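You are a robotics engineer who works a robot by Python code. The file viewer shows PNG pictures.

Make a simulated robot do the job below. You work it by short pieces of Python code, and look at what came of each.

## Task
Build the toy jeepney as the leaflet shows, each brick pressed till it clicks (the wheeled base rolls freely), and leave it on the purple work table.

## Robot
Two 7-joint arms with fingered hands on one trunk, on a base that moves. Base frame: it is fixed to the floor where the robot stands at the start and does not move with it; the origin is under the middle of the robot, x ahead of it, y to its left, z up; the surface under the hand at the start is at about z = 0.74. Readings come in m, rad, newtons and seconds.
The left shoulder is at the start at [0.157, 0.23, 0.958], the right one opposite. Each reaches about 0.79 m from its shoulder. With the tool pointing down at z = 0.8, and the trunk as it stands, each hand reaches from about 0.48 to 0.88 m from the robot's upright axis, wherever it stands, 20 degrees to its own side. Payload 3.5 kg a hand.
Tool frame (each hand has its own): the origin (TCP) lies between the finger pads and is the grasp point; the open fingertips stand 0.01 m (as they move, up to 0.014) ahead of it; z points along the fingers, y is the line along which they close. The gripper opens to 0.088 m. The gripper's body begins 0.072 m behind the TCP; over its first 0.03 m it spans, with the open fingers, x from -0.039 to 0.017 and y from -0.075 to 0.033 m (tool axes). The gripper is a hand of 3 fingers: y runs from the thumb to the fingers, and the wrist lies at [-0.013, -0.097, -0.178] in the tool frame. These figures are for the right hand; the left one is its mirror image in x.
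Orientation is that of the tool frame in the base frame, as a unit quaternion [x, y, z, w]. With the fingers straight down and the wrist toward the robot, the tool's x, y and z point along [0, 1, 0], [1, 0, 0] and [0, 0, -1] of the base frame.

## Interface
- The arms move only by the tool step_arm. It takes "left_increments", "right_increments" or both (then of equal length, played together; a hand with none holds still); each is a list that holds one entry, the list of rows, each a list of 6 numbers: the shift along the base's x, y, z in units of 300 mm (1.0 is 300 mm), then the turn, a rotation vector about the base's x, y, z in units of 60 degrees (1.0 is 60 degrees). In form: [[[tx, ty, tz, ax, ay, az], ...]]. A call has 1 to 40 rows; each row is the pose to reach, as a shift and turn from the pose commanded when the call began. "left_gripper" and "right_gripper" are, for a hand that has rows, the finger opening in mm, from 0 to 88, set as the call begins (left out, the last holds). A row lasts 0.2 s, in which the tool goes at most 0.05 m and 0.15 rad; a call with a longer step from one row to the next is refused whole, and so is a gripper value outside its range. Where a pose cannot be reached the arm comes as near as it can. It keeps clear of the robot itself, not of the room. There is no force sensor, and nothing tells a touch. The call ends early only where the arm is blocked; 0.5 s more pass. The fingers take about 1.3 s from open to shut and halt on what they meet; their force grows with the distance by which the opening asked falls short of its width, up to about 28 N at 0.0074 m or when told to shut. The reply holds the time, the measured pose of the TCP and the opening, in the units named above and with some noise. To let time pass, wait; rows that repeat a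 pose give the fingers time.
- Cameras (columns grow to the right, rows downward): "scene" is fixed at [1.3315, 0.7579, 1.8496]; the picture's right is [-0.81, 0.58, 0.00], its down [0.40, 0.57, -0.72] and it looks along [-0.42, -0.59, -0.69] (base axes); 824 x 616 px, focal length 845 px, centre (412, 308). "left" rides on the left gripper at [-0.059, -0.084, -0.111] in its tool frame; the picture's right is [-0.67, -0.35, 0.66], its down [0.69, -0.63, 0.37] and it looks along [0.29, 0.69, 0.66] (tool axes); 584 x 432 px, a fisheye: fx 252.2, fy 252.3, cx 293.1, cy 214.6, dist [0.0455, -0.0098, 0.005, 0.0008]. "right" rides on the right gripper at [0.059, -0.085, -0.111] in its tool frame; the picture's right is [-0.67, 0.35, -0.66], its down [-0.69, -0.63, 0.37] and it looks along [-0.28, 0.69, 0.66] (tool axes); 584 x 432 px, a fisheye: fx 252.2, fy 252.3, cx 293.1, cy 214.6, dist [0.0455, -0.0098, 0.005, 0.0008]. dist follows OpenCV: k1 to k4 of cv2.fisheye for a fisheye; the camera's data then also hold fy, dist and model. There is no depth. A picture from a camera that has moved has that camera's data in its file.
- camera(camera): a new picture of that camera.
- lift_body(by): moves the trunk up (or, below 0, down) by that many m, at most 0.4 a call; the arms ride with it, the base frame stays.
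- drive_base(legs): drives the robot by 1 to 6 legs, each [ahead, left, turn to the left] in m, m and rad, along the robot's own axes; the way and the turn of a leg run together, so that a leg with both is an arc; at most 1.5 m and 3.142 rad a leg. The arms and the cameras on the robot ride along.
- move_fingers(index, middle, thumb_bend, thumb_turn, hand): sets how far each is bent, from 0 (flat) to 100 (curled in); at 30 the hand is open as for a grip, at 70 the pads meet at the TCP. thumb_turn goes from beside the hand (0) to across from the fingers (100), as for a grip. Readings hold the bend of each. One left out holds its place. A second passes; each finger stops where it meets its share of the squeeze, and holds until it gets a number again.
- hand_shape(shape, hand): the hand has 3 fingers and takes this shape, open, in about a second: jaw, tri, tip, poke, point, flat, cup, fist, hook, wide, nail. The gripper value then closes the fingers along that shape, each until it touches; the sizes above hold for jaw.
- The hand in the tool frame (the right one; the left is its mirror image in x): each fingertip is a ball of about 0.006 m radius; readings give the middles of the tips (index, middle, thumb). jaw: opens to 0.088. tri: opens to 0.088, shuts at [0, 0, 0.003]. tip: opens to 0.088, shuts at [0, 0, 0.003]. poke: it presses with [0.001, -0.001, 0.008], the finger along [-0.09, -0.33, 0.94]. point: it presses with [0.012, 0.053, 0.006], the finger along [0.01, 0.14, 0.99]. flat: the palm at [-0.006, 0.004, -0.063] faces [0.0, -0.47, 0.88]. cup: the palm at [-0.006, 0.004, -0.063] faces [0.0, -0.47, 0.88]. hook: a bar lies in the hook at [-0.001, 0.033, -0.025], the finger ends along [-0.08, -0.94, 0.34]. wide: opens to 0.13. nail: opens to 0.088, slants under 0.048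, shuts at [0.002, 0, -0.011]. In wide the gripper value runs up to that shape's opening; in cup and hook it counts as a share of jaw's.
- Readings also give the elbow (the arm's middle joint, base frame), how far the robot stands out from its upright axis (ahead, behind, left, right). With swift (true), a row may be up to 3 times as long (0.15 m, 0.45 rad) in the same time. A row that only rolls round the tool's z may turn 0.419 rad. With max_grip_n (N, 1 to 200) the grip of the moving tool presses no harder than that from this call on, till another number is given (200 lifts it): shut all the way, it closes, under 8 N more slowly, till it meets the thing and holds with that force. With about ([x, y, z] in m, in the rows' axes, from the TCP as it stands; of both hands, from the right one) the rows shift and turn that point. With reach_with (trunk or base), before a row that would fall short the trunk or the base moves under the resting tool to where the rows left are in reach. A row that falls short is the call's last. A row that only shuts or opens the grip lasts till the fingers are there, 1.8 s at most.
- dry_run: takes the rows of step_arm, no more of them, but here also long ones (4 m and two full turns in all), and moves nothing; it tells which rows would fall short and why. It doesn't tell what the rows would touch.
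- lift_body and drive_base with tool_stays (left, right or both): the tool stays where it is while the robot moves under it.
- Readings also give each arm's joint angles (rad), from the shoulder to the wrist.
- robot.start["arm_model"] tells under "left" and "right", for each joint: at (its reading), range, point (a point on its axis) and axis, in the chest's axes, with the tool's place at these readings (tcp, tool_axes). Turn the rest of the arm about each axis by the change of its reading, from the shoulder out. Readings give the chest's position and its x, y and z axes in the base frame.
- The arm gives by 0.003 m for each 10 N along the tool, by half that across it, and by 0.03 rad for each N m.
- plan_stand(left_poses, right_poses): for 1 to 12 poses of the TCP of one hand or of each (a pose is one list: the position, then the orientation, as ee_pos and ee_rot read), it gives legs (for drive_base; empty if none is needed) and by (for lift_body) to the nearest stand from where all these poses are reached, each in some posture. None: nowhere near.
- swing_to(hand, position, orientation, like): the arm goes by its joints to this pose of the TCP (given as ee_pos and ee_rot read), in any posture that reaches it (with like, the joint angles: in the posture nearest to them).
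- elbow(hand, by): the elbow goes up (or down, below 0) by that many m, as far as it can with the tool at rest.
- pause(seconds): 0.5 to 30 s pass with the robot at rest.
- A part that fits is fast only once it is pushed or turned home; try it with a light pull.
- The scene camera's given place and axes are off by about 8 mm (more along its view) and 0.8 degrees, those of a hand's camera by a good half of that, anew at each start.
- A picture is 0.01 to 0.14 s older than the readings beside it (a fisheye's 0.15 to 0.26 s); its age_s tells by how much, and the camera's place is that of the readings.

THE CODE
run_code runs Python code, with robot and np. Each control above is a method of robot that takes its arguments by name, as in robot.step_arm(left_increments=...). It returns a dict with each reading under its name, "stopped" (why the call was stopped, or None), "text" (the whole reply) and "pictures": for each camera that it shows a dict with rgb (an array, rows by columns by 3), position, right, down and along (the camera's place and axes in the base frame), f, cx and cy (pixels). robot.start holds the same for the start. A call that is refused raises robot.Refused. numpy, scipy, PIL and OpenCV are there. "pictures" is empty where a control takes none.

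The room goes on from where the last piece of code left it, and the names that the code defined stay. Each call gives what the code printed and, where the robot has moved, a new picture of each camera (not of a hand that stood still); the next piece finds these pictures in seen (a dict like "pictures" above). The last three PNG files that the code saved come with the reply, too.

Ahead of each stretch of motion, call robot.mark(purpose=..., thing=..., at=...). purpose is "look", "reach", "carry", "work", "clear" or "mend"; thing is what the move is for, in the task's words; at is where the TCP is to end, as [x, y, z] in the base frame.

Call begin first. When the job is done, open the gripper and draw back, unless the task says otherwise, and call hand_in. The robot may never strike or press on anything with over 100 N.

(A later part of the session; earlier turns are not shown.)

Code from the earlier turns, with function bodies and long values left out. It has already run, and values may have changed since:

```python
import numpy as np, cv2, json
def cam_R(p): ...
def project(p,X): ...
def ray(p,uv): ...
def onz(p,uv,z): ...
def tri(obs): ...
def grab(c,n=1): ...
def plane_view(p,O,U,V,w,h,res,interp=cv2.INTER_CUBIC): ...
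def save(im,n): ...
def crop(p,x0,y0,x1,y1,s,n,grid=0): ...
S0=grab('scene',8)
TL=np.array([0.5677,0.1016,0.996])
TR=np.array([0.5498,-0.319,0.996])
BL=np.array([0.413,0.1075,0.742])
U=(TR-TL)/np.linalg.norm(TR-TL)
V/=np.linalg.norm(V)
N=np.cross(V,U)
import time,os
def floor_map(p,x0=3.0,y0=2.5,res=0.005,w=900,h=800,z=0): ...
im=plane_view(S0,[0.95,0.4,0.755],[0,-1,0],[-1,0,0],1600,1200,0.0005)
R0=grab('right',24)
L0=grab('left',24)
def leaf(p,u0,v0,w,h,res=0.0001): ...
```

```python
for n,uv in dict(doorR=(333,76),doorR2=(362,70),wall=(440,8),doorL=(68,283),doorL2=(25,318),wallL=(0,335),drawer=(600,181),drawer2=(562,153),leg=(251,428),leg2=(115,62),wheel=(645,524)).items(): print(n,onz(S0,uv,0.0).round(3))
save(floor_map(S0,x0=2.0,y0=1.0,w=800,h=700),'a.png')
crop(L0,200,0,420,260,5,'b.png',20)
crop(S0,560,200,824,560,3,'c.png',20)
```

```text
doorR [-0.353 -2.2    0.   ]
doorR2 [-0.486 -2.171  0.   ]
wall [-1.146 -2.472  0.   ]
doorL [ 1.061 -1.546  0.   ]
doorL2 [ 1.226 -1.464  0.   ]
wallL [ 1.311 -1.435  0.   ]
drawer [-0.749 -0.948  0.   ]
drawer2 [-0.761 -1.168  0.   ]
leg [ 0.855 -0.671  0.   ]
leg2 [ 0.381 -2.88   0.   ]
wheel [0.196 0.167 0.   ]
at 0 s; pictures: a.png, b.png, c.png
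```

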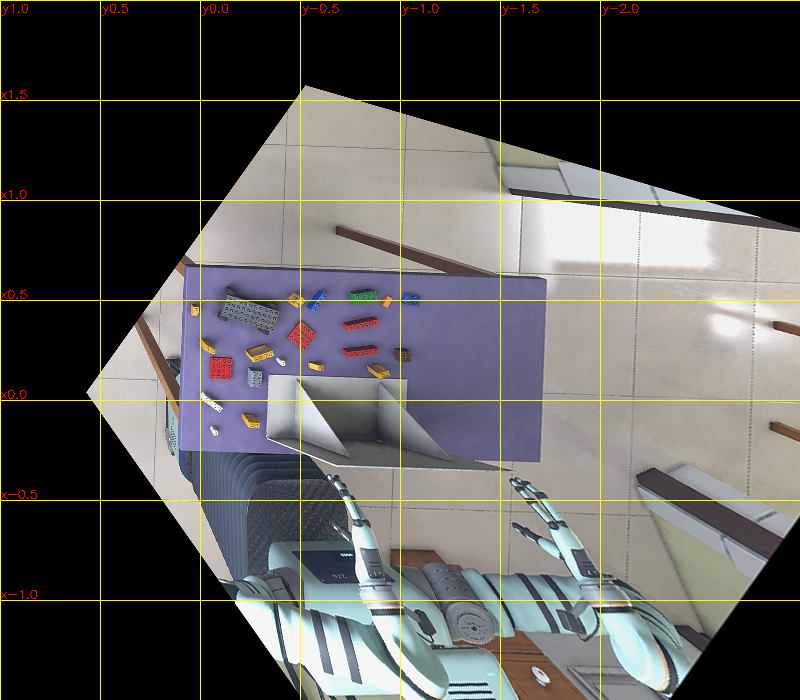

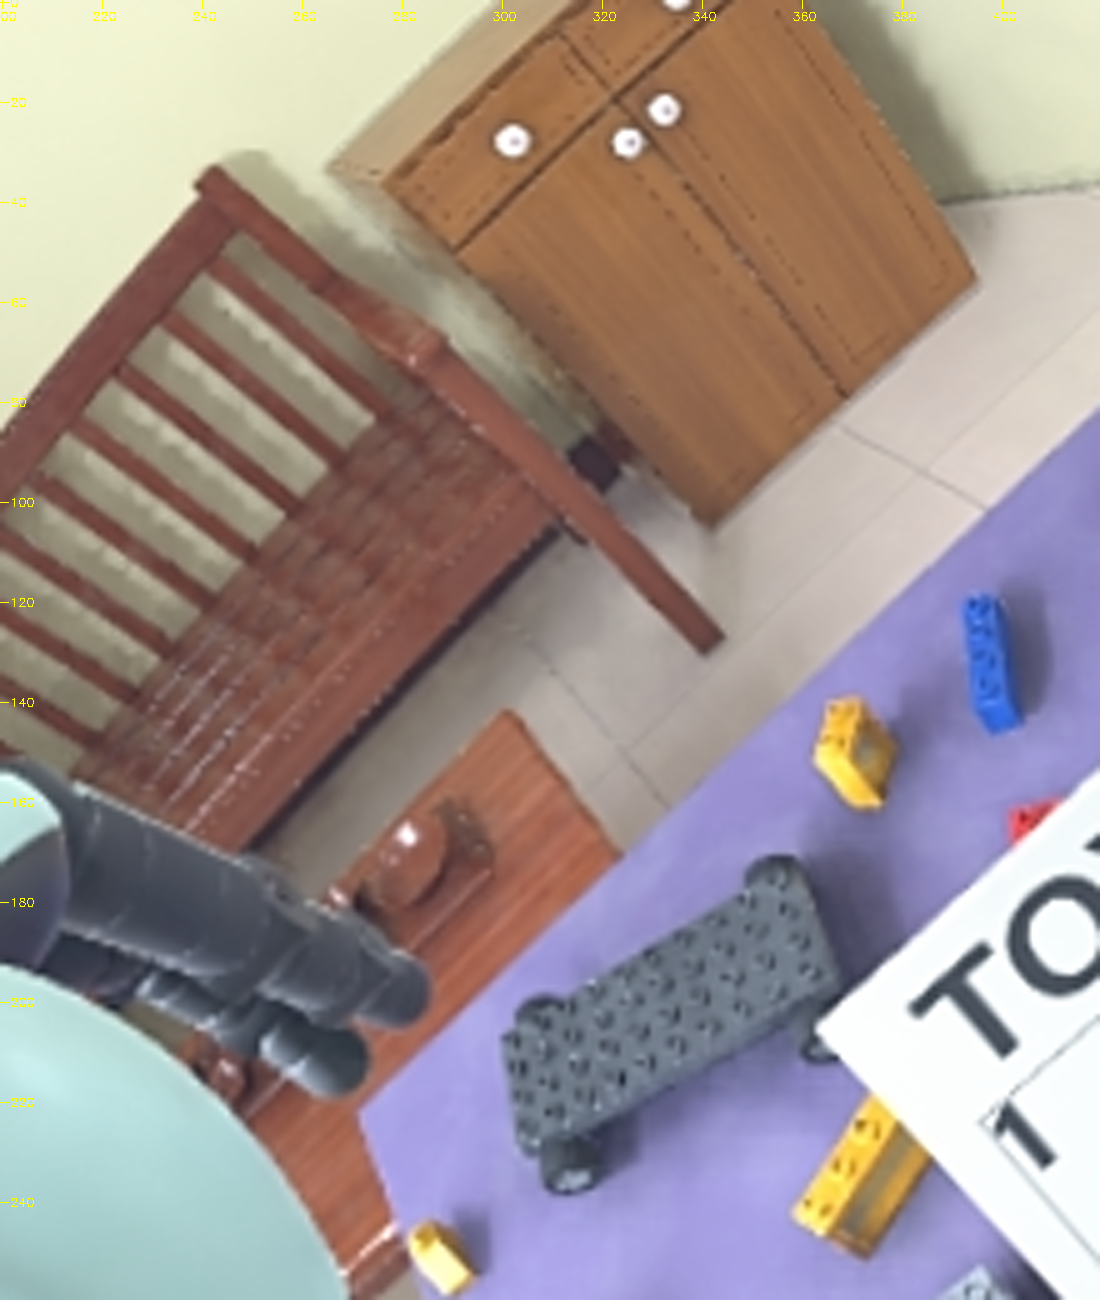

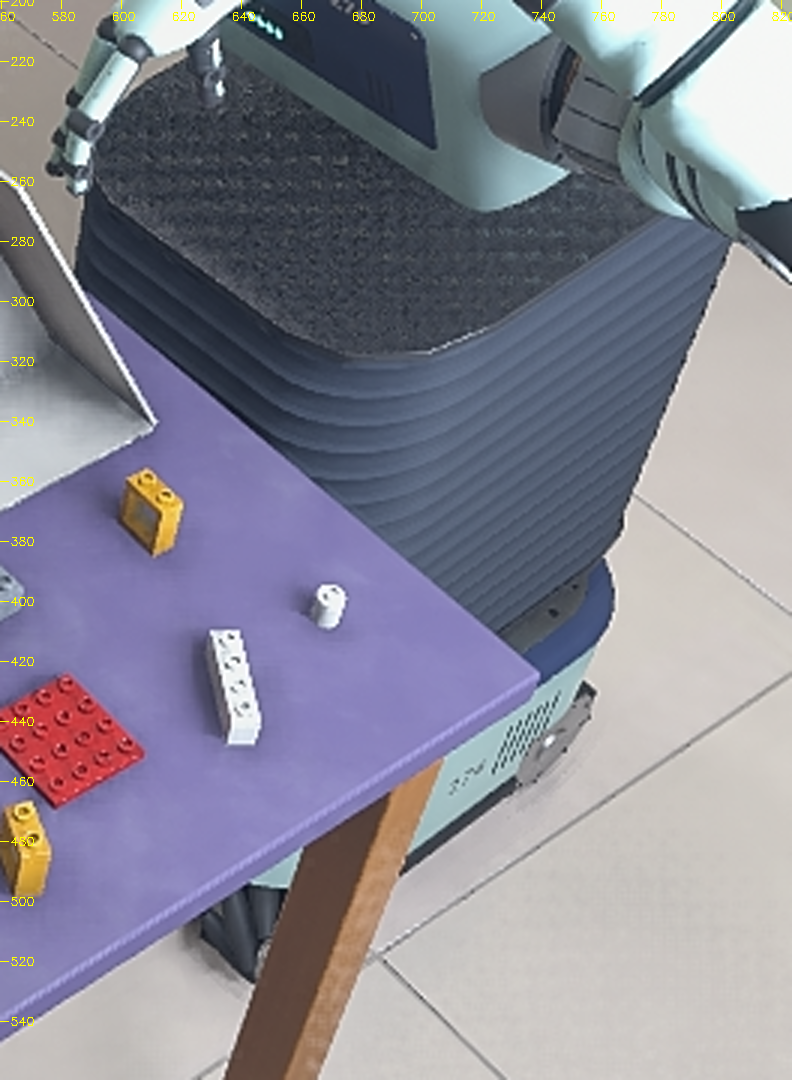

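```python
t=time.time()
rs=[robot.camera(camera='left') for i in range(12)]
print(time.time()-t, rs[0].keys()); print(rs[0]['text'])
P=np.array([r['pictures']['left']['position'] for r in rs]); print(P.mean(0),P.std(0))
A=np.array([r['pictures']['left']['along'] for r in rs]); print(A.mean(0),A.std(0))
ims=np.array([r['pictures']['left']['rgb'] for r in rs]).astype(float); print(ims.std(0)[100:400,200:500].mean())
crop(L0,220,150,460,420,5,'a.png',20)
import inspect
for m in ['step_arm','dry_run','plan_stand','mark']:
    try: print(m, inspect.signature(getattr(robot,m)), getattr(robot,m).__doc__)
    except Exception as e: print(m,e)
try:
    import numba; print('numba')
except Exception as e: print(e)
```

```text
7.983088254928589 dict_keys(['stopped', 'text', 'taken', 'pictures'])
taken
[0.4393 0.0915 1.1686] [1.66533454e-16 1.38777878e-17 2.22044605e-16]
[ 0.6938  0.2851 -0.6613] [1.11022302e-16 5.55111512e-17 1.11022302e-16]
6.430184998393084
step_arm (**given) None
dry_run (**given) None
plan_stand (**given) None
mark (**given) None
No module named 'numba'
at 0 s; pictures: a.png
```

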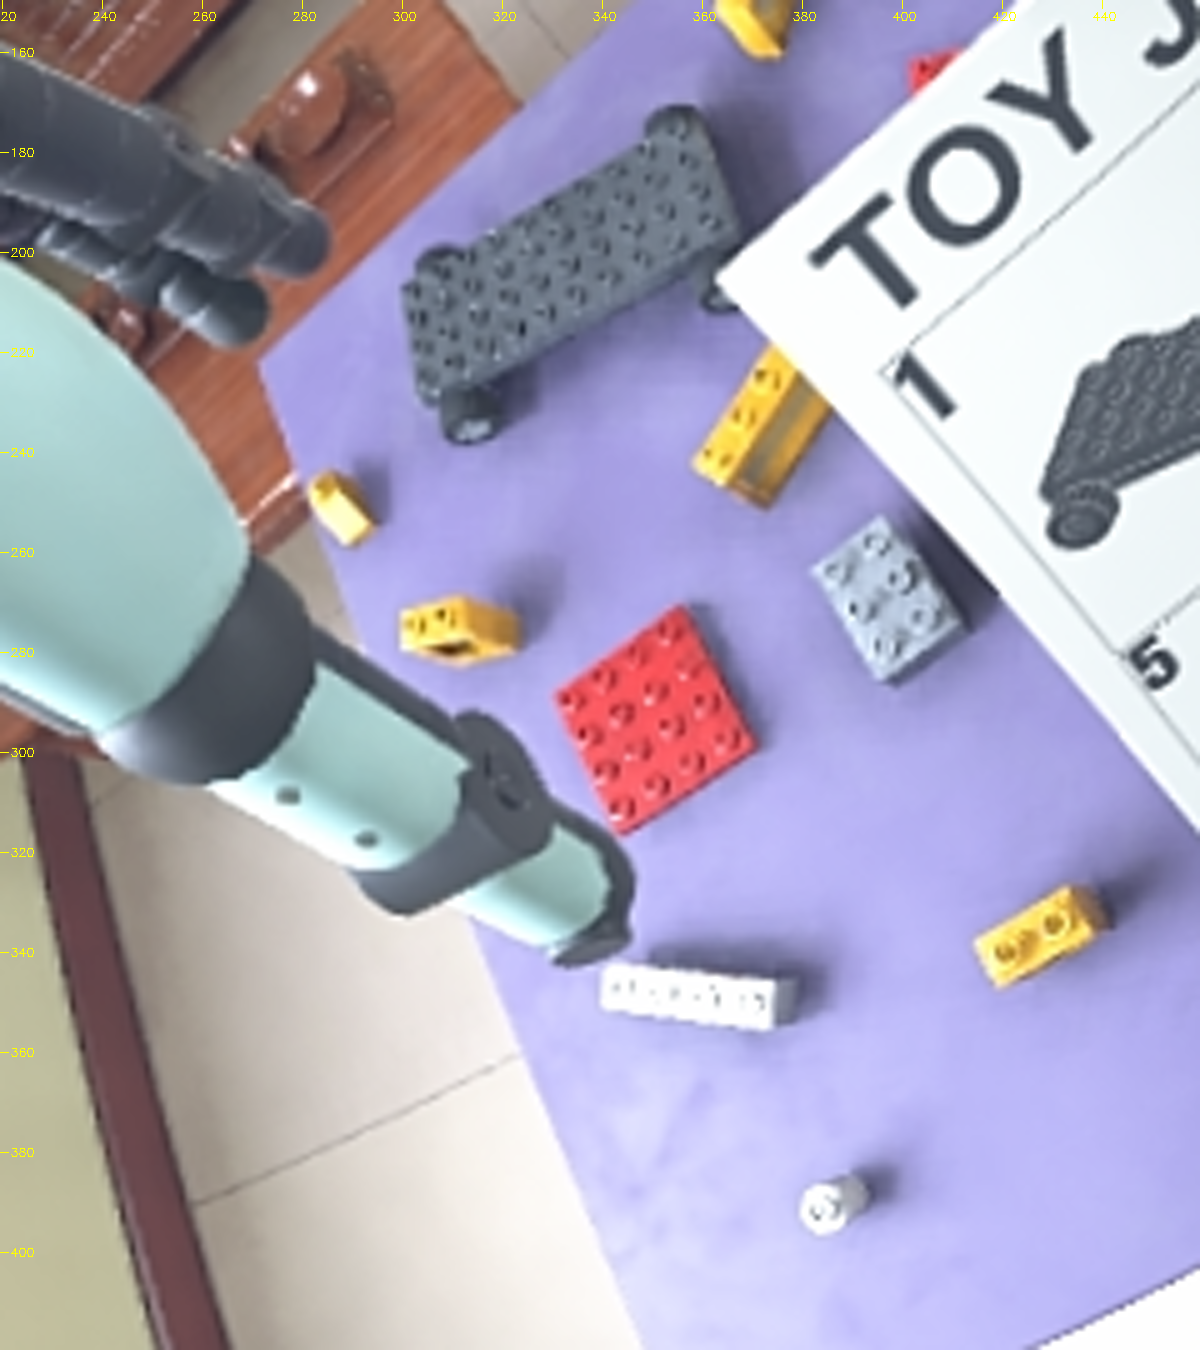

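```python
lib=r'''
import numpy as np, cv2
from scipy.spatial.transform import Rotation as Rot
from scipy.spatial import ConvexHull
from scipy.ndimage import map_coordinates, gaussian_filter
G=dict(P=0.016,H=0.0192,PL=0.0064,SR=0.0048,SH=0.0034,HR=0.003,CL=0.0002,RR=0.0078,DECK=0.028,DT=0.0064,WR=0.0144,WX=0.0656,WY0=0.034,WY1=0.046)
def T_(p=(0,0,0),R=None,yaw=None):
    T=np.eye(4); T[:3,3]=p
    if R is not None: T[:3,:3]=R
    if yaw is not None: T[:3,:3]=Rot.from_euler('z',yaw,degrees=True).as_matrix()
    return T
def D_(v): return T_(v[:3],Rot.from_rotvec(v[3:6]).as_matrix())
def inv(T):
    o=np.eye(4); o[:3,:3]=T[:3,:3].T; o[:3,3]=-T[:3,:3].T@T[:3,3]; return o
def ap(T,X): return np.asarray(X)@T[:3,:3].T+T[:3,3]
def desc(T):
    e=Rot.from_matrix(T[:3,:3]).as_euler('ZYX',degrees=True)
    return 'mm[%.2f %.2f %.2f] yaw %.2f pitch %.2f roll %.2f'%(*(T[:3,3]*1000),*e)
def poly(Vs):
    Vs=np.array(Vs,float); h=ConvexHull(Vs); eq=np.unique(np.round(h.equations,7),axis=0)
    on=np.abs(Vs@eq[:,:3].T+eq[:,3])<1e-6; E=[]
    for a in range(len(Vs)):
        for b in range(a):
            f=np.where(on[a]&on[b])[0]
            if len(f)>=2: E.append((Vs[a],Vs[b],eq[f[0],:3],eq[f[1],:3]))
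    return dict(t='poly',eq=eq,E=E,V=Vs,c=Vs.mean(0),rad=np.linalg.norm(Vs-Vs.mean(0),axis=1).max())
def box(x0,x1,y0,y1,z0,z1): return poly([[x,y,z] for x in(x0,x1) for y in(y0,y1) for z in(z0,z1)])
def cyl(b,ax,r,h,hole=0,tag='cyl'):
    ax=np.array(ax,float); u=np.cross(ax,[1,0,0]); u/=np.linalg.norm(u)
    return dict(t='cyl',b=np.array(b,float),ax=ax,u=u,v=np.cross(ax,u),r=r,h=h,hole=hole,tag=tag,c=np.array(b)+ax*h/2,rad=np.hypot(r,h/2))
def studs(nx,ny,z,only=None):
    P=G['P']
    return [cyl([(i-(nx-1)/2)*P,(j-(ny-1)/2)*P,z],[0,0,1],G['SR'],G['SH'],G['HR'],'stud') for i in range(nx) for j in range(ny) if only is None or (i,j) in only]
def brick(nx,ny,h,st=True):
    a=nx*G['P']/2-G['CL']; b=ny*G['P']/2-G['CL']
    return dict(pr=[box(-a,a,-b,b,0,h)]+(studs(nx,ny,h) if st else []),dim=(2*a,2*b,h))
def models():
    P,H,PL,CL=G['P'],G['H'],G['PL'],G['CL']; M={}
    M['round']=dict(pr=[cyl([0,0,0],[0,0,1],G['RR'],H)]+studs(1,1,H),dim=(2*G['RR'],2*G['RR'],H))
    a=P-CL;b=P/2-CL;lip=G.get('LIP',0.0034)
    M['slope']=dict(pr=[poly([[x,y,z] for y in(-b,b) for x,z in[(-a,0),(a,0),(a,lip),(0,H),(-a,H)]])]+studs(2,1,H,[(0,0)]),dim=(2*a,2*b,H))
    for n,(nx,ny,h) in dict(b14=(4,1,H),b16=(6,1,H),b23=(3,2,H),b24=(4,2,H),b22=(2,2,H),p23=(3,2,PL),p44=(4,4,PL),win=(2,1,2*H),scr=(4,1,2*H)).items(): M[n]=brick(nx,ny,h)
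    M['tile']=brick(2,1,PL,False)
    pr=[box(-5*P+CL,5*P-CL,-2*P+CL,2*P-CL,-G['DT'],0)]+studs(10,4,0)
    for sx in(-1,1):
        for y in(G['WY0'],-G['WY1']): pr.append(cyl([sx*G['WX'],y,G['WR']-G['DECK']],[0,1,0],G['WR'],G['WY1']-G['WY0'],0,'wheel'))
    M['car']=dict(pr=pr,dim=(10*P,4*P,0))
    return M
def hit(pr,o,X,shr=0.00012):
    # does the segment o->X cut the primitive (shrunk)?
    d=X-o
    if pr['t']=='poly':
        n=pr['eq'][:,:3]; num=-(n@o+pr['eq'][:,3]+shr); den=d@n.T
        with np.errstate(divide='ignore',invalid='ignore'): t=num/den
        t0=np.where(den<0,t,-np.inf).max(1); t1=np.where(den>0,t,np.inf).min(1)
        return (t0<t1)&(t0<1)&(t1>0)
    B=np.array([pr['u'],pr['v'],pr['ax']]); oo=B@(o-pr['b']); dd=d@B.T
    a=dd[:,0]**2+dd[:,1]**2+1e-18; b=dd[:,:2]@oo[:2]; c=oo[:2]@oo[:2]-(pr['r']-shr)**2; D=b*b-a*c; s=np.sqrt(np.maximum(D,0))
    dz=np.where(np.abs(dd[:,2])<1e-12,1e-12,dd[:,2]); za=(shr-oo[2])/dz; zb=(pr['h']-shr-oo[2])/dz
    t0=np.maximum((-b-s)/a,np.minimum(za,zb)); t1=np.minimum((-b+s)/a,np.maximum(za,zb))
    return (D>0)&(t0<t1)&(t0<1)&(t1>0)
def blocked(model,o,X):
    m=np.zeros(len(X),bool); d=X-o; L=np.linalg.norm(d,axis=1); dn=d/L[:,None]
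    for pr in model['pr']:
        w=pr['c']-o; t=dn@w; k=np.where((w@w-t*t<pr['rad']**2)&~m)[0]
        if len(k): m[k]=hit(pr,o,X[k])
    return m
def samples(model,o,ds):
    X=[];Tn=[];K=[]
    def line(a,b,k):
        L=np.linalg.norm(b-a); n=max(int(L/ds),1); s=(np.arange(n)+.5)/n
        X.append(a+s[:,None]*(b-a)); Tn.append(np.tile((b-a)/L,(n,1))); K.extend([k]*n)
    def circ(c,pr,r,k):
        n=max(int(2*np.pi*r/ds),8); a=np.arange(n)*2*np.pi/n
        X.append(c+r*(np.cos(a)[:,None]*pr['u']+np.sin(a)[:,None]*pr['v'])); Tn.append(-np.sin(a)[:,None]*pr['u']+np.cos(a)[:,None]*pr['v']); K.extend([k]*n)
    for pr in model['pr']:
        if pr['t']=='poly':
            zmin=pr['V'][:,2].min()
            for a,b,n1,n2 in pr['E']:
                f1=(o-a)@n1>0; f2=(o-a)@n2>0
                if f1 or f2: line(a,b,'bot' if max(a[2],b[2])<zmin+1e-6 else('crease' if f1 and f2 else 'sil'))
        else:
            tg=pr['tag']; top=pr['b']+pr['ax']*pr['h']
            circ(top,pr,pr['r'],tg+'_top'); circ(pr['b'],pr,pr['r'],tg+'_bot')
            if pr['hole'] and (o-top)@pr['ax']>0: circ(top,pr,pr['hole'],'hole')
            w=o-pr['b']; x,y=w@pr['u'],w@pr['v']; D=np.hypot(x,y)
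            if D>pr['r']*1.01:
                for s in(-1,1):
                    a=np.arctan2(y,x)+s*np.arccos(pr['r']/D); q=pr['b']+pr['r']*(np.cos(a)*pr['u']+np.sin(a)*pr['v']); line(q,q+pr['ax']*pr['h'],tg+'_sil')
    X=np.vstack(X);Tn=np.vstack(Tn);K=np.array(K)
    v=~blocked(model,o,X)
    return X[v],Tn[v],K[v]
'''
open('vis.py','w').write(lib); exec(lib)
M=models()
def camT(p): return T_(p['position'],Rot.from_matrix(cam_R(p)).as_matrix())
def withT(p,T):
    q=dict(p); q['position']=T[:3,3].copy(); q['right'],q['down'],q['along']=T[:3,0].copy(),T[:3,1].copy(),T[:3,2].copy(); return q
def vis_samples(p,objs,name,pxstep=1.5,others=True):
    mn,T=objs[name]; o=ap(inv(T),p['position']); ds=np.linalg.norm(o)/p['f']*pxstep
    X,Tn,K=samples(M[mn],o,ds); W=ap(T,X); v=np.ones(len(X),bool)
    if others:
        for n2,(m2,T2) in objs.items():
            if n2!=name:
                o2=ap(inv(T2),p['position']); ang=np.arccos(np.clip((T2[:3,3]-p['position'])@(T[:3,3]-p['position'])/np.linalg.norm(o2)/np.linalg.norm(o),-1,1))
                if ang*min(np.linalg.norm(o),np.linalg.norm(o2))<(M[m2]['dim'][0]+M[mn]['dim'][0])*0.7+0.04:
                    v&=~blocked(M[m2],o2,ap(inv(T2),W))
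    return X[v],Tn[v],K[v]
def overlay(p,objs,names=None,s=5,pad=12,box_=None,n=None,gain=1.0,side=False):
    names=names or list(objs); pts=[]
    for nm in names:
        X,_,K=vis_samples(p,objs,nm,0.8); pts.append(project(p,ap(objs[nm][1],X)))
    pts=np.vstack(pts); h,w=p['rgb'].shape[:2]
    if box_ is None:
        x0,y0=np.maximum(pts.min(0)-pad,0).astype(int); x1,y1=np.minimum(pts.max(0)+pad,[w,h]).astype(int)
    else: x0,y0,x1,y1=box_
    im=crop(p,x0,y0,x1,y1,s,None,20 if s>2 else 0); 
    if gain!=1: im=(255*(im/255.)**(1/gain)).astype(np.uint8)
    im0=im.copy(); im=im.copy()
    for u,v in pts: cv2.circle(im,(int(((u-x0+.5)*s-.5)*16),int(((v-y0+.5)*s-.5)*16)),12,(0,255,0),-1,cv2.LINE_AA,4)
    if side: im=np.hstack([im0,im])
    if n: save(im,n)
    return im
S0=grab('scene',16)
ZT=0.74
def rect(u,v,z): # from the rectified map to the world at height z
    X=np.array([0.95-v*0.0005,0.4-u*0.0005,0.755]); return onz(S0,project(S0,X),z)
def init(mn,a,b,h):
    A=rect(*a,ZT+h+0.003);B=rect(*b,ZT+h+0.003); c=(A+B)/2; c[2]=ZT
    return (mn,T_(c,yaw=np.degrees(np.arctan2(*(B-A)[1::-1]))))
H=0.0192
objs=dict(
 car=init('car',(342,255),(620,345),0.028),
 round1=init('round',(272,1007),(272,1006),H), round2=init('round',(672,595),(672,594),H),
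 slope1=init('slope',(158,277),(158,309),H), slope2=init('slope',(896,622),(864,617),H),
 grey=init('b23',(516,657),(513,722),H), blue=init('b14',(857,272),(918,193),H),
 red1=init('b16',(1072,385),(1228,352),H), red2=init('b16',(1070,541),(1228,520),H),
 bplate=init('p23',(1400,210),(1467,228),0.0064), tile=init('tile',(1283,245),(1298,215),0.004),
 scr=init('scr',(507,570),(602,540),2*H),
 winA=init('win',(757,244),(785,222),2*H), winB=init('win',(1253,666),(1285,658),2*H), winC=init('win',(227,511),(256,523),2*H), winD=init('win',(486,962),(518,963),2*H),
 roofA=init('p44',(749,402),(824,462),0.0064), roofB=init('p44',(259,627),(354,629),0.0064),
 green=init('b24',(1117,214),(1212,199),H), brown=init('b22',(1382,556),(1413,556),H), white=init('b14',(218,810),(293,864),H))
objs['car'][1][2,3]=ZT+0.028
overlay(S0,objs,s=4,n='a.png')
for k,(m,T) in objs.items(): print(k,desc(T))
```

```text
car mm[807.80 168.32 768.00] yaw -107.94 pitch 0.00 roll 0.00
round1 mm[452.61 267.33 740.00] yaw -0.00 pitch 0.00 roll 0.00
round2 mm[657.26 68.65 740.00] yaw -0.00 pitch 0.00 roll 0.00
slope1 mm[807.00 323.94 740.00] yaw 180.00 pitch 0.00 roll 0.00
slope2 mm[644.84 -34.66 740.00] yaw 81.12 pitch 0.00 roll 0.00
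grey mm[610.07 146.88 740.00] yaw 177.35 pitch 0.00 roll 0.00
blue mm[837.06 -38.39 740.00] yaw -37.67 pitch 0.00 roll 0.00
red1 mm[769.52 -168.77 740.00] yaw -78.05 pitch 0.00 roll 0.00
red2 mm[689.05 -168.27 740.00] yaw -82.43 pitch 0.00 roll 0.00
bplate mm[838.04 -322.15 740.00] yaw -105.04 pitch 0.00 roll 0.00
tile mm[831.42 -252.49 740.00] yaw -26.57 pitch 0.00 roll 0.00
scr mm[688.43 138.15 740.00] yaw -72.47 pitch 0.00 roll 0.00
winA mm[845.55 32.51 740.00] yaw -51.84 pitch 0.00 roll 0.00
winB mm[636.24 -210.46 740.00] yaw -75.96 pitch 0.00 roll 0.00
winC mm[706.97 290.87 740.00] yaw -112.48 pitch 0.00 roll 0.00
winD mm[489.60 163.78 740.00] yaw -91.79 pitch 0.00 roll 0.00
roofA mm[730.98 3.00 740.00] yaw -128.66 pitch 0.00 roll 0.00
roofB mm[632.48 244.21 740.00] yaw -91.20 pitch 0.00 roll 0.00
green mm[849.98 -175.97 740.00] yaw -81.03 pitch 0.00 roll 0.00
brown mm[676.39 -291.69 740.00] yaw -90.00 pitch 0.00 roll 0.00
white mm[536.80 275.53 740.00] yaw -125.75 pitch 0.00 roll 0.00
at 0 s; pictures: a.png
```

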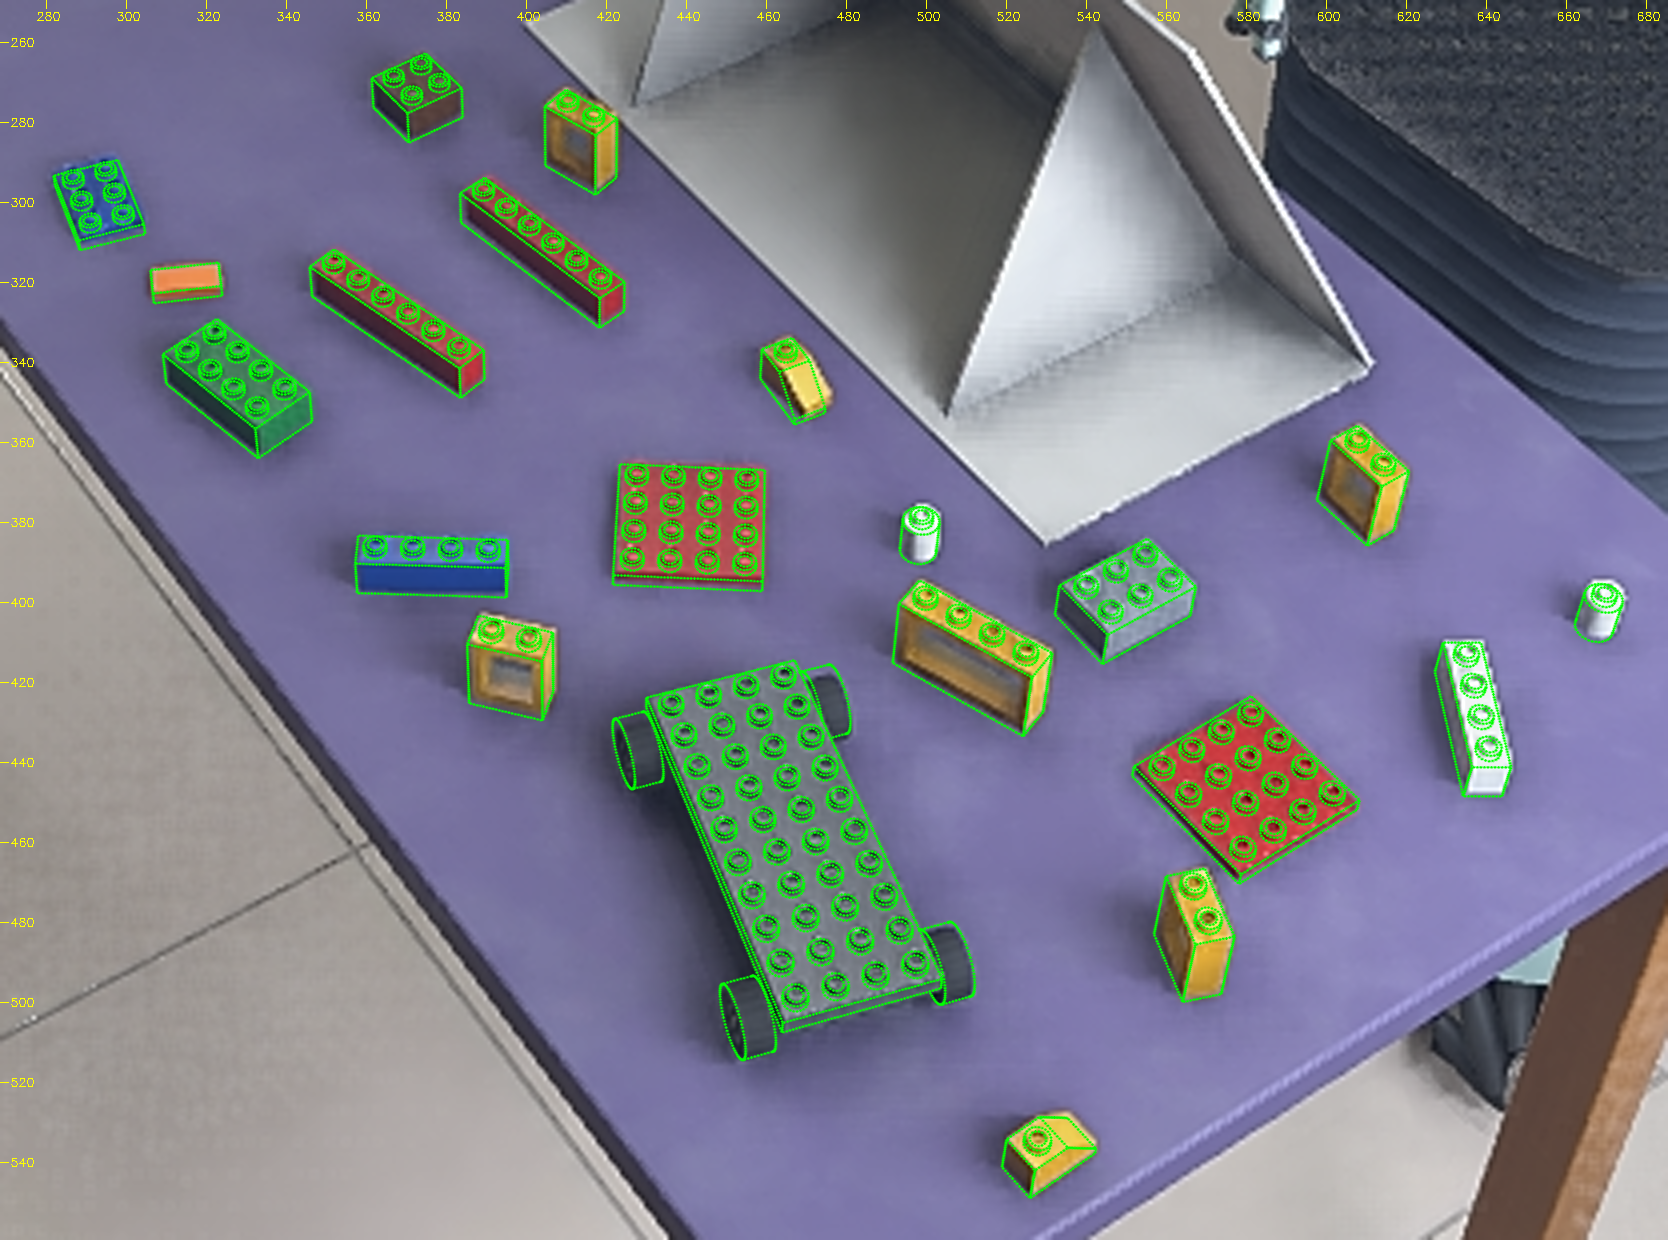

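```python
lib2=r'''
def measure(p,objs,name,rng,kinds=None,maskf=None,thr=6,pxstep=1.5):
    X,Tn,K=vis_samples(p,objs,name,pxstep); T=objs[name][1]
    if kinds is not None:
        k=np.isin(K,kinds); X,Tn,K=X[k],Tn[k],K[k]
    if len(X)==0: return None
    W=ap(T,X); uv=project(p,W); t=project(p,ap(T,X+Tn*1e-4))-uv; tl=np.linalg.norm(t,axis=1); t/=tl[:,None]+1e-12
    fs=np.clip(tl/(1e-4*p['f']/np.linalg.norm(W-p['position'],axis=1)),0,1)
    n=np.stack([-t[:,1],t[:,0]],1); h,w=p['rgb'].shape[:2]
    ok=(uv[:,0]>3)&(uv[:,0]<w-4)&(uv[:,1]>3)&(uv[:,1]<h-4)&((W-p['position'])@p['along']>0)
    if p.get('mask') is not None:
        ok&=~p['mask'][np.clip(np.round(uv[:,1]).astype(int),0,h-1),np.clip(np.round(uv[:,0]).astype(int),0,w-1)]
    if maskf is not None: ok&=~maskf(p,W)
    X,uv,t,n,K,fs=X[ok],uv[ok],t[ok],n[ok],K[ok],fs[ok]
    if len(X)==0: return None
    im=p.get('rgbf'); im=p['rgb'].astype(np.float32) if im is None else im
    s=np.arange(-rng-1,rng+1.01,0.25); prof=0
    for o in(-0.6,0,0.6):
        q=(uv[:,None]+s[None,:,None]*n[:,None]+o*t[:,None]).astype(np.float32)
        prof=prof+cv2.remap(im,q[...,0],q[...,1],cv2.INTER_CUBIC)/3
    g=np.linalg.norm(prof[:,4:]-prof[:,:-4],axis=2); sg=s[2:-2]
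    pk=(g[:,1:-1]>=g[:,:-2])&(g[:,1:-1]>g[:,2:]); sc=np.where(pk,np.sqrt(g[:,1:-1])*np.exp(-0.5*(sg[1:-1]/(rng*0.8))**2),0)
    j=sc.argmax(1)+1; r=np.arange(len(X)); a,b,c=g[r,j-1],g[r,j],g[r,j+1]
    off=sg[j]+0.25*0.5*(a-c)/np.minimum(a-2*b+c,-1e-6); ok=(sc.max(1)>0)&(b>thr)
    wgt=np.clip(b/25,0,1)*fs*np.array([KW.get(k,1.0) for k in K])
    return dict(X=X[ok],n=n[ok],d=((uv*n).sum(1)+off)[ok],w=wgt[ok],K=K[ok],off=off[ok],g=b[ok],ntot=len(X))
KW=dict(bot=0.6,stud_bot=0.4,hole=0.5,stud_sil=0.6,wheel_top=0.15,wheel_bot=0.15,wheel_sil=0.15)
def gn(blocks,terms,iters=3,c=0.6):
    # blocks: name->dict(v,sig,[mu]); terms: (names, f(vals)->residual px, weights, robust)
    idx={};k=0
    for n,b in blocks.items(): idx[n]=slice(k,k+len(b['v'])); k+=len(b['v'])
    for it in range(iters):
        A=np.zeros((k,k)); g=np.zeros(k)
        for n,b in blocks.items():
            w=1/np.asarray(b['sig'],float)**2; A[idx[n],idx[n]]+=np.diag(w); g[idx[n]]+=w*(b['v']-b.get('mu',0))
        for names,f,w,rob in terms:
            vals=[blocks[n]['v'] for n in names]; r=f(*vals); J=[];ii=[]
            for a,n in enumerate(names):
                for j in range(len(vals[a])):
                    if blocks[n]['sig'][j]<2e-7: continue
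                    v=[x.copy() for x in vals]; v[a][j]+=1e-6; J.append((f(*v)-r)/1e-6); ii.append(idx[n].start+j)
            if not J: continue
            J=np.array(J).T; ww=w/(1+(r/c)**2) if rob else w*np.ones(len(r))
            A[np.ix_(ii,ii)]+=J.T@(J*ww[:,None]); g[ii]+=J.T@(ww*r)
        sc=1/np.sqrt(np.diag(A)); Ci=np.linalg.inv(A*sc[:,None]*sc)*sc[:,None]*sc; dx=-Ci@g
        for n,b in blocks.items(): b['v']=b['v']+dx[idx[n]]; b['sd']=np.sqrt(np.diag(Ci)[idx[n]])
def fit1(p,objs,name,sig=(.01,.01,1e-7,1e-7,1e-7,.2),rngs=(3,2,1.5,1),**kw):
    ps=p if isinstance(p,list) else [p]; mn,T0=objs[name]; B={'o':dict(v=np.zeros(6),sig=sig)}
    for rng in rngs:
        terms=[];ms=[]
        for q in ps:
            m=measure(q,objs,name,rng,**kw); ms.append(m)
            if m is None or len(m['X'])<3: continue
            terms.append((['o'],lambda v,m=m,q=q:(project(q,ap(T0@D_(v),m['X']))*m['n']).sum(1)-m['d'],m['w'],True))
        gn(B,terms,2,c=max(rng*0.4,0.4)); objs[name]=(mn,T0@D_(B['o']['v']))
    return B['o'],[(len(m['X']),m['ntot'],round(float(np.median(np.abs(m['off']))),2)) for m in ms if m is not None and len(m['X'])]
'''
open('vis2.py','w').write(lib2); exec(lib2)
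for k in objs:
    b,st=fit1(S0,objs,k,rngs=(2,1.5,1,1)); print(k,desc(objs[k][1]),st)
overlay(L0,objs,s=4,n='a.png',box_=(260,40,500,410))
crop(S0,400,70,660,280,5,'b.png',20)
def Tee(r,h): return T_(r[h+'_ee_pos'],Rot.from_quat(r[h+'_ee_rot']).as_matrix())
for h in('left','right'):
    W=ap(Tee(robot.start,h),robot.start[h+'_fingertips']); print(h,W,project(S0,W))
    p=robot.start['pictures'][h]; print(project(p,W)); print(inv(Tee(robot.start,h))@camT(p))
```

```text
car mm[807.77 168.88 768.00] yaw -107.94 pitch 0.00 roll 0.00 [(1645, 1677, 0.33)]
round1 mm[449.96 266.46 740.00] yaw -0.00 pitch 0.00 roll 0.00 [(67, 69, 0.2)]
round2 mm[655.97 67.89 740.00] yaw -0.00 pitch 0.00 roll 0.00 [(67, 69, 0.21)]
slope1 mm[806.38 323.49 740.00] yaw -179.40 pitch 0.00 roll 0.00 [(114, 115, 0.2)]
slope2 mm[642.17 -35.67 740.00] yaw 90.69 pitch 0.00 roll 0.00 [(91, 94, 0.19)]
grey mm[608.81 146.37 740.00] yaw 177.23 pitch 0.00 roll 0.00 [(277, 279, 0.25)]
blue mm[836.08 -39.25 740.00] yaw -35.71 pitch 0.00 roll 0.00 [(221, 222, 0.24)]
red1 mm[768.49 -169.48 740.00] yaw -78.56 pitch 0.00 roll 0.00 [(289, 291, 0.26)]
red2 mm[687.19 -169.04 740.00] yaw -83.69 pitch 0.00 roll 0.00 [(287, 291, 0.25)]
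bplate mm[837.40 -323.95 740.00] yaw -103.54 pitch 0.00 roll 0.00 [(237, 238, 0.4)]
tile mm[830.92 -252.88 740.00] yaw -28.70 pitch 0.00 roll 0.00 [(54, 54, 0.14)]
scr mm[687.37 137.63 740.00] yaw -72.55 pitch 0.00 roll 0.00 [(245, 246, 0.23)]
winA mm[843.49 31.48 740.00] yaw -52.61 pitch 0.00 roll 0.00 [(157, 157, 0.17)]
winB mm[634.29 -212.52 740.00] yaw -76.61 pitch 0.00 roll 0.00 [(133, 134, 0.21)]
winC mm[706.64 290.84 740.00] yaw -115.37 pitch 0.00 roll 0.00 [(158, 160, 0.17)]
winD mm[488.25 163.18 740.00] yaw -94.66 pitch 0.00 roll 0.00 [(144, 144, 0.2)]
roofA mm[729.97 2.09 740.00] yaw -128.36 pitch 0.00 roll 0.00 [(549, 556, 0.38)]
roofB mm[632.02 244.01 740.00] yaw -92.65 pitch 0.00 roll 0.00 [(618, 620, 0.32)]
green mm[849.13 -176.35 740.00] yaw -80.62 pitch 0.00 roll 0.00 [(337, 339, 0.26)]
brown mm[675.56 -292.90 740.00] yaw -87.88 pitch 0.00 roll 0.00 [(181, 182, 0.29)]
white mm[535.18 274.99 740.00] yaw -125.85 pitch 0.00 roll 0.00 [(218, 223, 0.2)]
left [[0.5729974  0.1455026  1.05652377]
 [0.57349586 0.15940414 1.05544272]
 [0.47309934 0.15080066 1.05797256]] [[592.11583179 251.58336089]
 [598.55400379 257.35665825]
 [643.13557453 227.62892286]]
[[280.07066779 205.95596113]
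 [268.64498009 219.10653314]
 [335.96339352 337.16233532]]
[[-0.67123825  0.68460724  0.28416921 -0.05834416]
 [-0.34790652 -0.629497    0.69476225 -0.08445584]
 [ 0.65452293  0.36748668  0.66072179 -0.11016329]
 [ 0.          0.          0.          1.        ]]
right [[ 0.53439557 -0.27679557  1.02733706]
 [ 0.53479542 -0.29019542  1.02721755]
 [ 0.43539878 -0.28139878  1.02967058]] [[438.6265426  131.66053874]
 [433.97709683 128.48386352]
 [480.2779045  112.41577629]]
[[305.01267702 207.78418392]
 [316.84293015 219.94942765]
 [249.83971326 335.63044824]]
[[-0.67026526 -0.68533655 -0.28470739  0.05945714]
 [ 0.3491483  -0.62974199  0.69391677 -0.08455714]
 [-0.65485872  0.36570321  0.66137827 -0.11099652]
 [ 0.          0.          0.          1.        ]]
at 0 s; pictures: a.png, b.png
```

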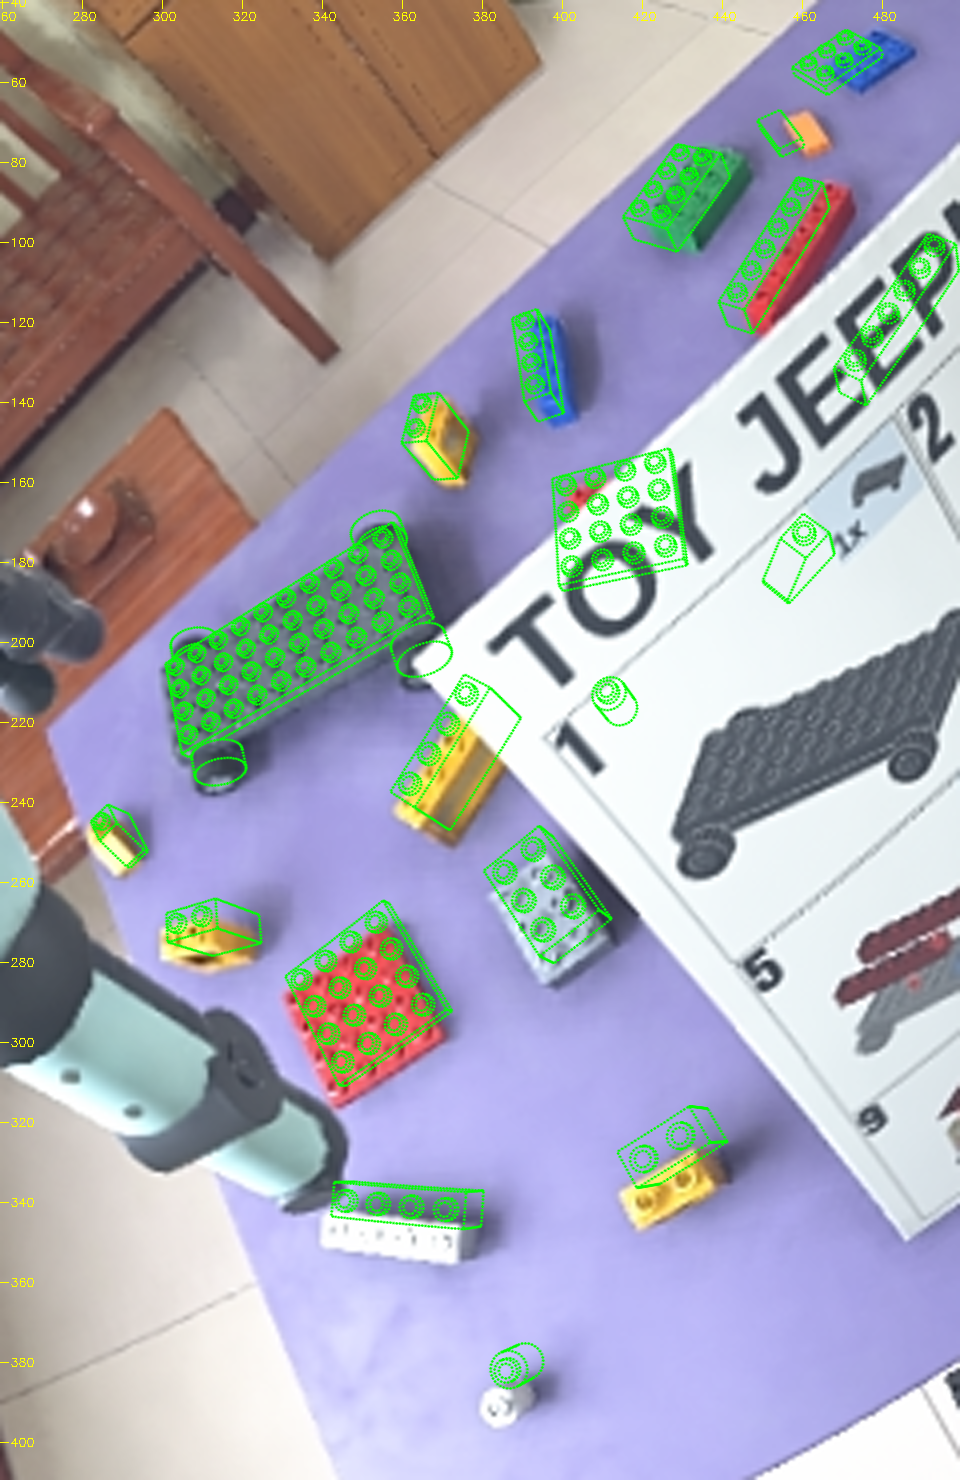

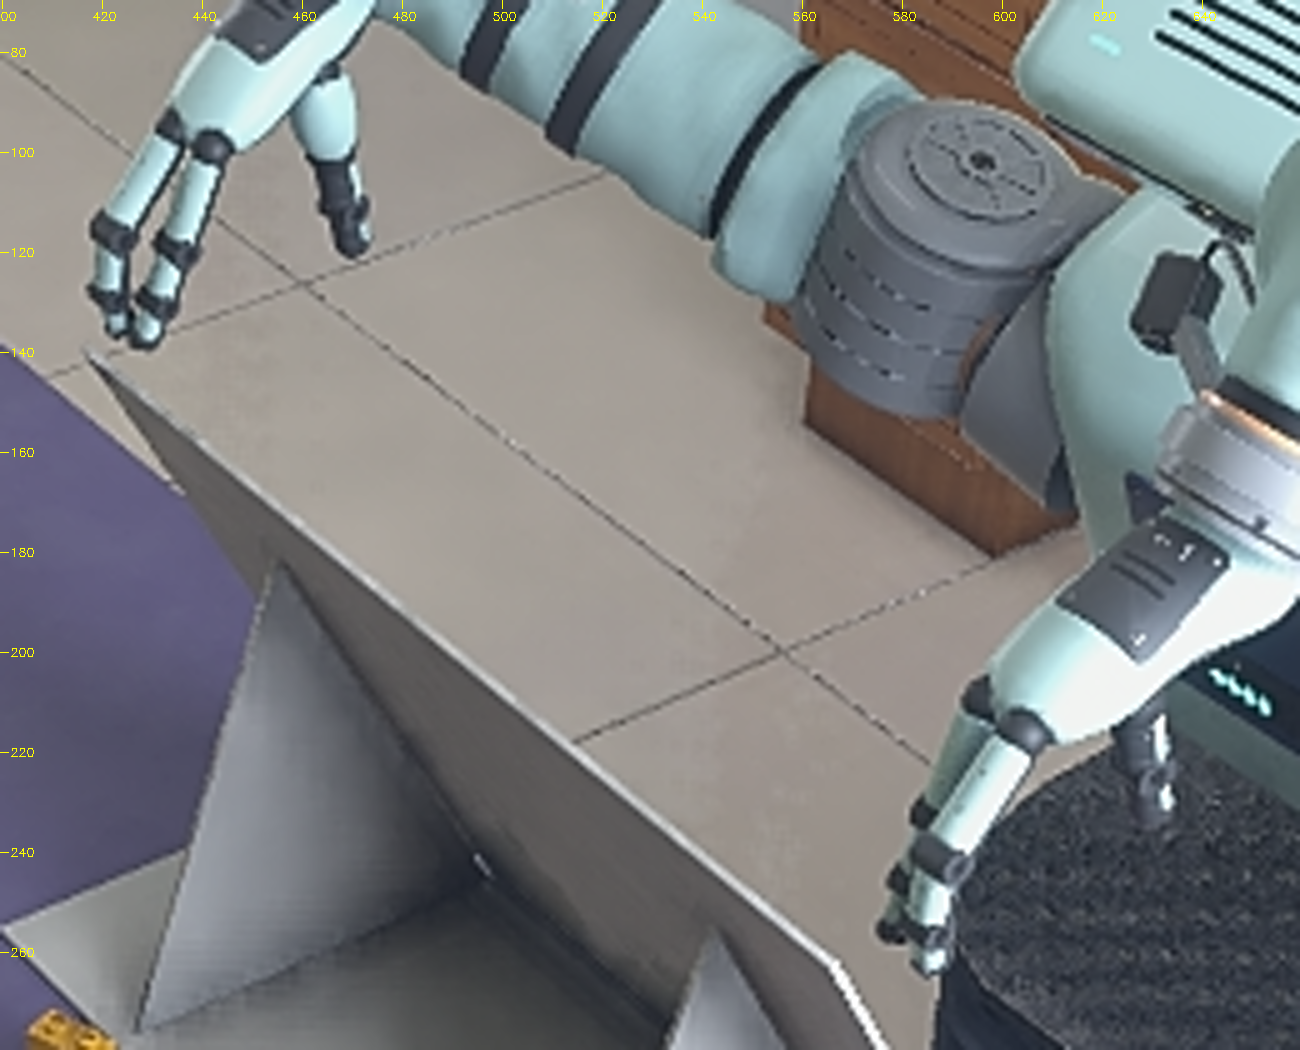

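```python
CAL=dict(scene=dict(v=np.zeros(6),sig=[.008,.008,.014,.014,.014,.014]),left=dict(v=np.zeros(6),sig=[.004,.004,.006,.008,.008,.008]),right=dict(v=np.zeros(6),sig=[.004,.004,.006,.008,.008,.008]),zt=dict(v=np.zeros(1),sig=[0.004]))
S0['cam']='scene';L0['cam']='left';R0['cam']='right'
def cor(p,v=None,e=None):
    T=camT(p)@D_(CAL[p['cam']]['v'] if v is None else v)
    if e is not None: T=T@D_(e)
    return withT(p,T)
WL=ap(Tee(robot.start,'left'),robot.start['left_fingertips']);WR=ap(Tee(robot.start,'right'),robot.start['right_fingertips'])
PTS=[(S0,WL,[(578.5,255),(585.7,261),(631,231)],0.4),(S0,WR,[(428.7,135.5),(422.7,133),(469.5,117)],0.4),
     (L0,WL,[(278,197),(265.5,211.5),(333.5,330.5)],0.15),(R0,WR,[(309.5,203),(320,217),(254,330)],0.15)]
def pt_terms(): return [([p['cam']],lambda v,p=p,W=W,uv=uv:(project(cor(p,v),W)-np.array(uv)).ravel(),w,False) for p,W,uv,w in PTS]
def Tobj(n,v,zt):
    mn,T=objs0[n]; T=T@T_([v[0],v[1],0],yaw=np.degrees(v[2])); T[2,3]=0.74+zt[0]+(G['DECK'] if mn=='car' else 0); return T
objs0=dict(objs); B=dict(CAL); 
for n in objs: B[n]=dict(v=np.zeros(3),sig=[.05,.05,.2])
terms=pt_terms()
for n in objs:
    X=np.array([[-.01,0,.01],[.01,0,.01]]); uv=project(S0,ap(objs[n][1],X))
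    terms.append((['scene',n,'zt'],lambda v,o,z,n=n,X=X,uv=uv:(project(cor(S0,v),ap(Tobj(n,o,z),X))-uv).ravel(),4,False))
for p,n,X,uv in [(L0,'round1',[0,0,.0226],(384,391.3)),(L0,'winD',[0,0,.0418],(425,337)),(L0,'roofB',[0,0,.008],(350,293)),(L0,'slope1',[0,0,.01],(287.5,250.5)),(L0,'tile',[0,0,.004],(461.5,73)),(L0,'blue',[0,0,.01],(397.5,132)),(L0,'grey',[0,0,.02],(395.5,269)),
   (R0,'green',[0,0,.01],(236,144.5)),(R0,'winA',[0,0,.02],(176,79)),(R0,'bplate',[0,0,.006],(276.5,195))]:
    terms.append(([p['cam'],n,'zt'],lambda v,o,z,n=n,X=X,uv=uv,p=p:(project(cor(p,v),ap(Tobj(n,o,z),X))-uv).ravel(),0.5,False))
gn(B,terms,5)
def upd():
    for n in objs0: objs[n]=(objs0[n][0],Tobj(n,B[n]['v'],B['zt']['v']))
upd()
VIEWS=[(S0,list(objs)),(L0,['car','round1','slope1','winC','winD','roofB','grey','white','winA','blue','green','tile','bplate'])]
def ba(rngs=(2,1.5,1),extra=[]):
    for rng in rngs:
        terms=pt_terms()+list(extra)
        for k,(p,names) in enumerate(VIEWS):
            en='e%d'%k
            if en not in B: B[en]=dict(v=np.zeros(6),sig=[1e-7]*6 if p['cam']=='scene' else [.0004]*3+[.002]*3)
            q=cor(p,None,B[en]['v'])
            for n in names:
                m=measure(q,objs,n,rng)
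                if m is None: continue
                terms.append(([p['cam'],en,n,'zt'],lambda v,e,o,z,n=n,m=m,p=p:(project(cor(p,v,e),ap(Tobj(n,o,z),m['X']))*m['n']).sum(1)-m['d'],m['w']*0.5,True))
        gn(B,terms,2); upd()
    for k in CAL: print(k,(B[k]['v']*1000).round(1),(B[k]['sd']*1000).round(1))
ba(extra=terms[-3:])
for t in pt_terms(): print(t[1](CAL[t[0][0]]['v']).round(1))
for k,(m,T) in objs.items(): print(k,desc(T))
overlay(cor(L0,None,B['e1']['v']),objs,s=4,n='a.png',box_=(260,40,500,410))
```

```text
scene [  4.7  -3.3 -13.3   2.    7.3   9.1] [4.2 3.  2.3 2.  2.8 2.5]
left [ 0.7  4.2  2.  -5.3  5.5 -7. ] [1.  1.1 1.2 3.8 3.2 2.9]
right [-1.6  2.7 -2.1  2.1 -6.2 -3.6] [1.3 1.6 2.8 5.5 4.8 6. ]
zt [-2.] [1.2]
[ 1.5 -0.4  0.7 -0.7 -0.8 -0.5]
[-0.7  1.1  0.7  0.5 -0.3  0.2]
[-0.3  1.5  0.6  0.4 -0.1 -0.2]
[-0.8  1.8  0.3 -0.   0.5 -0.5]
car mm[794.15 173.36 766.00] yaw -108.56 pitch 0.00 roll 0.00
round1 mm[432.91 276.28 738.00] yaw -0.02 pitch 0.00 roll 0.00
round2 mm[638.84 72.20 738.00] yaw -0.01 pitch 0.00 roll 0.00
slope1 mm[794.85 329.87 738.00] yaw 179.76 pitch 0.00 roll 0.00
slope2 mm[623.37 -33.04 738.00] yaw 91.80 pitch 0.00 roll 0.00
grey mm[592.22 152.39 738.00] yaw 176.44 pitch 0.00 roll 0.00
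blue mm[819.95 -38.65 738.00] yaw -36.62 pitch 0.00 roll 0.00
red1 mm[749.89 -170.19 738.00] yaw -79.07 pitch 0.00 roll 0.00
red2 mm[667.45 -168.80 738.00] yaw -84.25 pitch 0.00 roll 0.00
bplate mm[817.16 -329.38 738.00] yaw -103.03 pitch 0.00 roll 0.00
tile mm[812.29 -255.68 738.00] yaw -29.95 pitch 0.00 roll 0.00
scr mm[671.45 142.66 738.00] yaw -73.10 pitch 0.00 roll 0.00
winA mm[828.48 33.05 738.00] yaw -53.31 pitch 0.00 roll 0.00
winB mm[613.08 -212.67 738.00] yaw -76.50 pitch 0.00 roll 0.00
winC mm[693.08 297.88 738.00] yaw -115.79 pitch 0.00 roll 0.00
winD mm[470.35 171.29 738.00] yaw -95.42 pitch 0.00 roll 0.00
roofA mm[712.69 4.16 738.00] yaw -129.35 pitch 0.00 roll 0.00
roofB mm[617.14 251.19 738.00] yaw -93.61 pitch 0.00 roll 0.00
green mm[831.47 -178.03 738.00] yaw -81.12 pitch 0.00 roll 0.00
brown mm[653.99 -294.89 738.00] yaw -88.33 pitch 0.00 roll 0.00
white mm[519.15 283.69 738.00] yaw -126.23 pitch 0.00 roll 0.00
at 0 s; pictures: a.png
```

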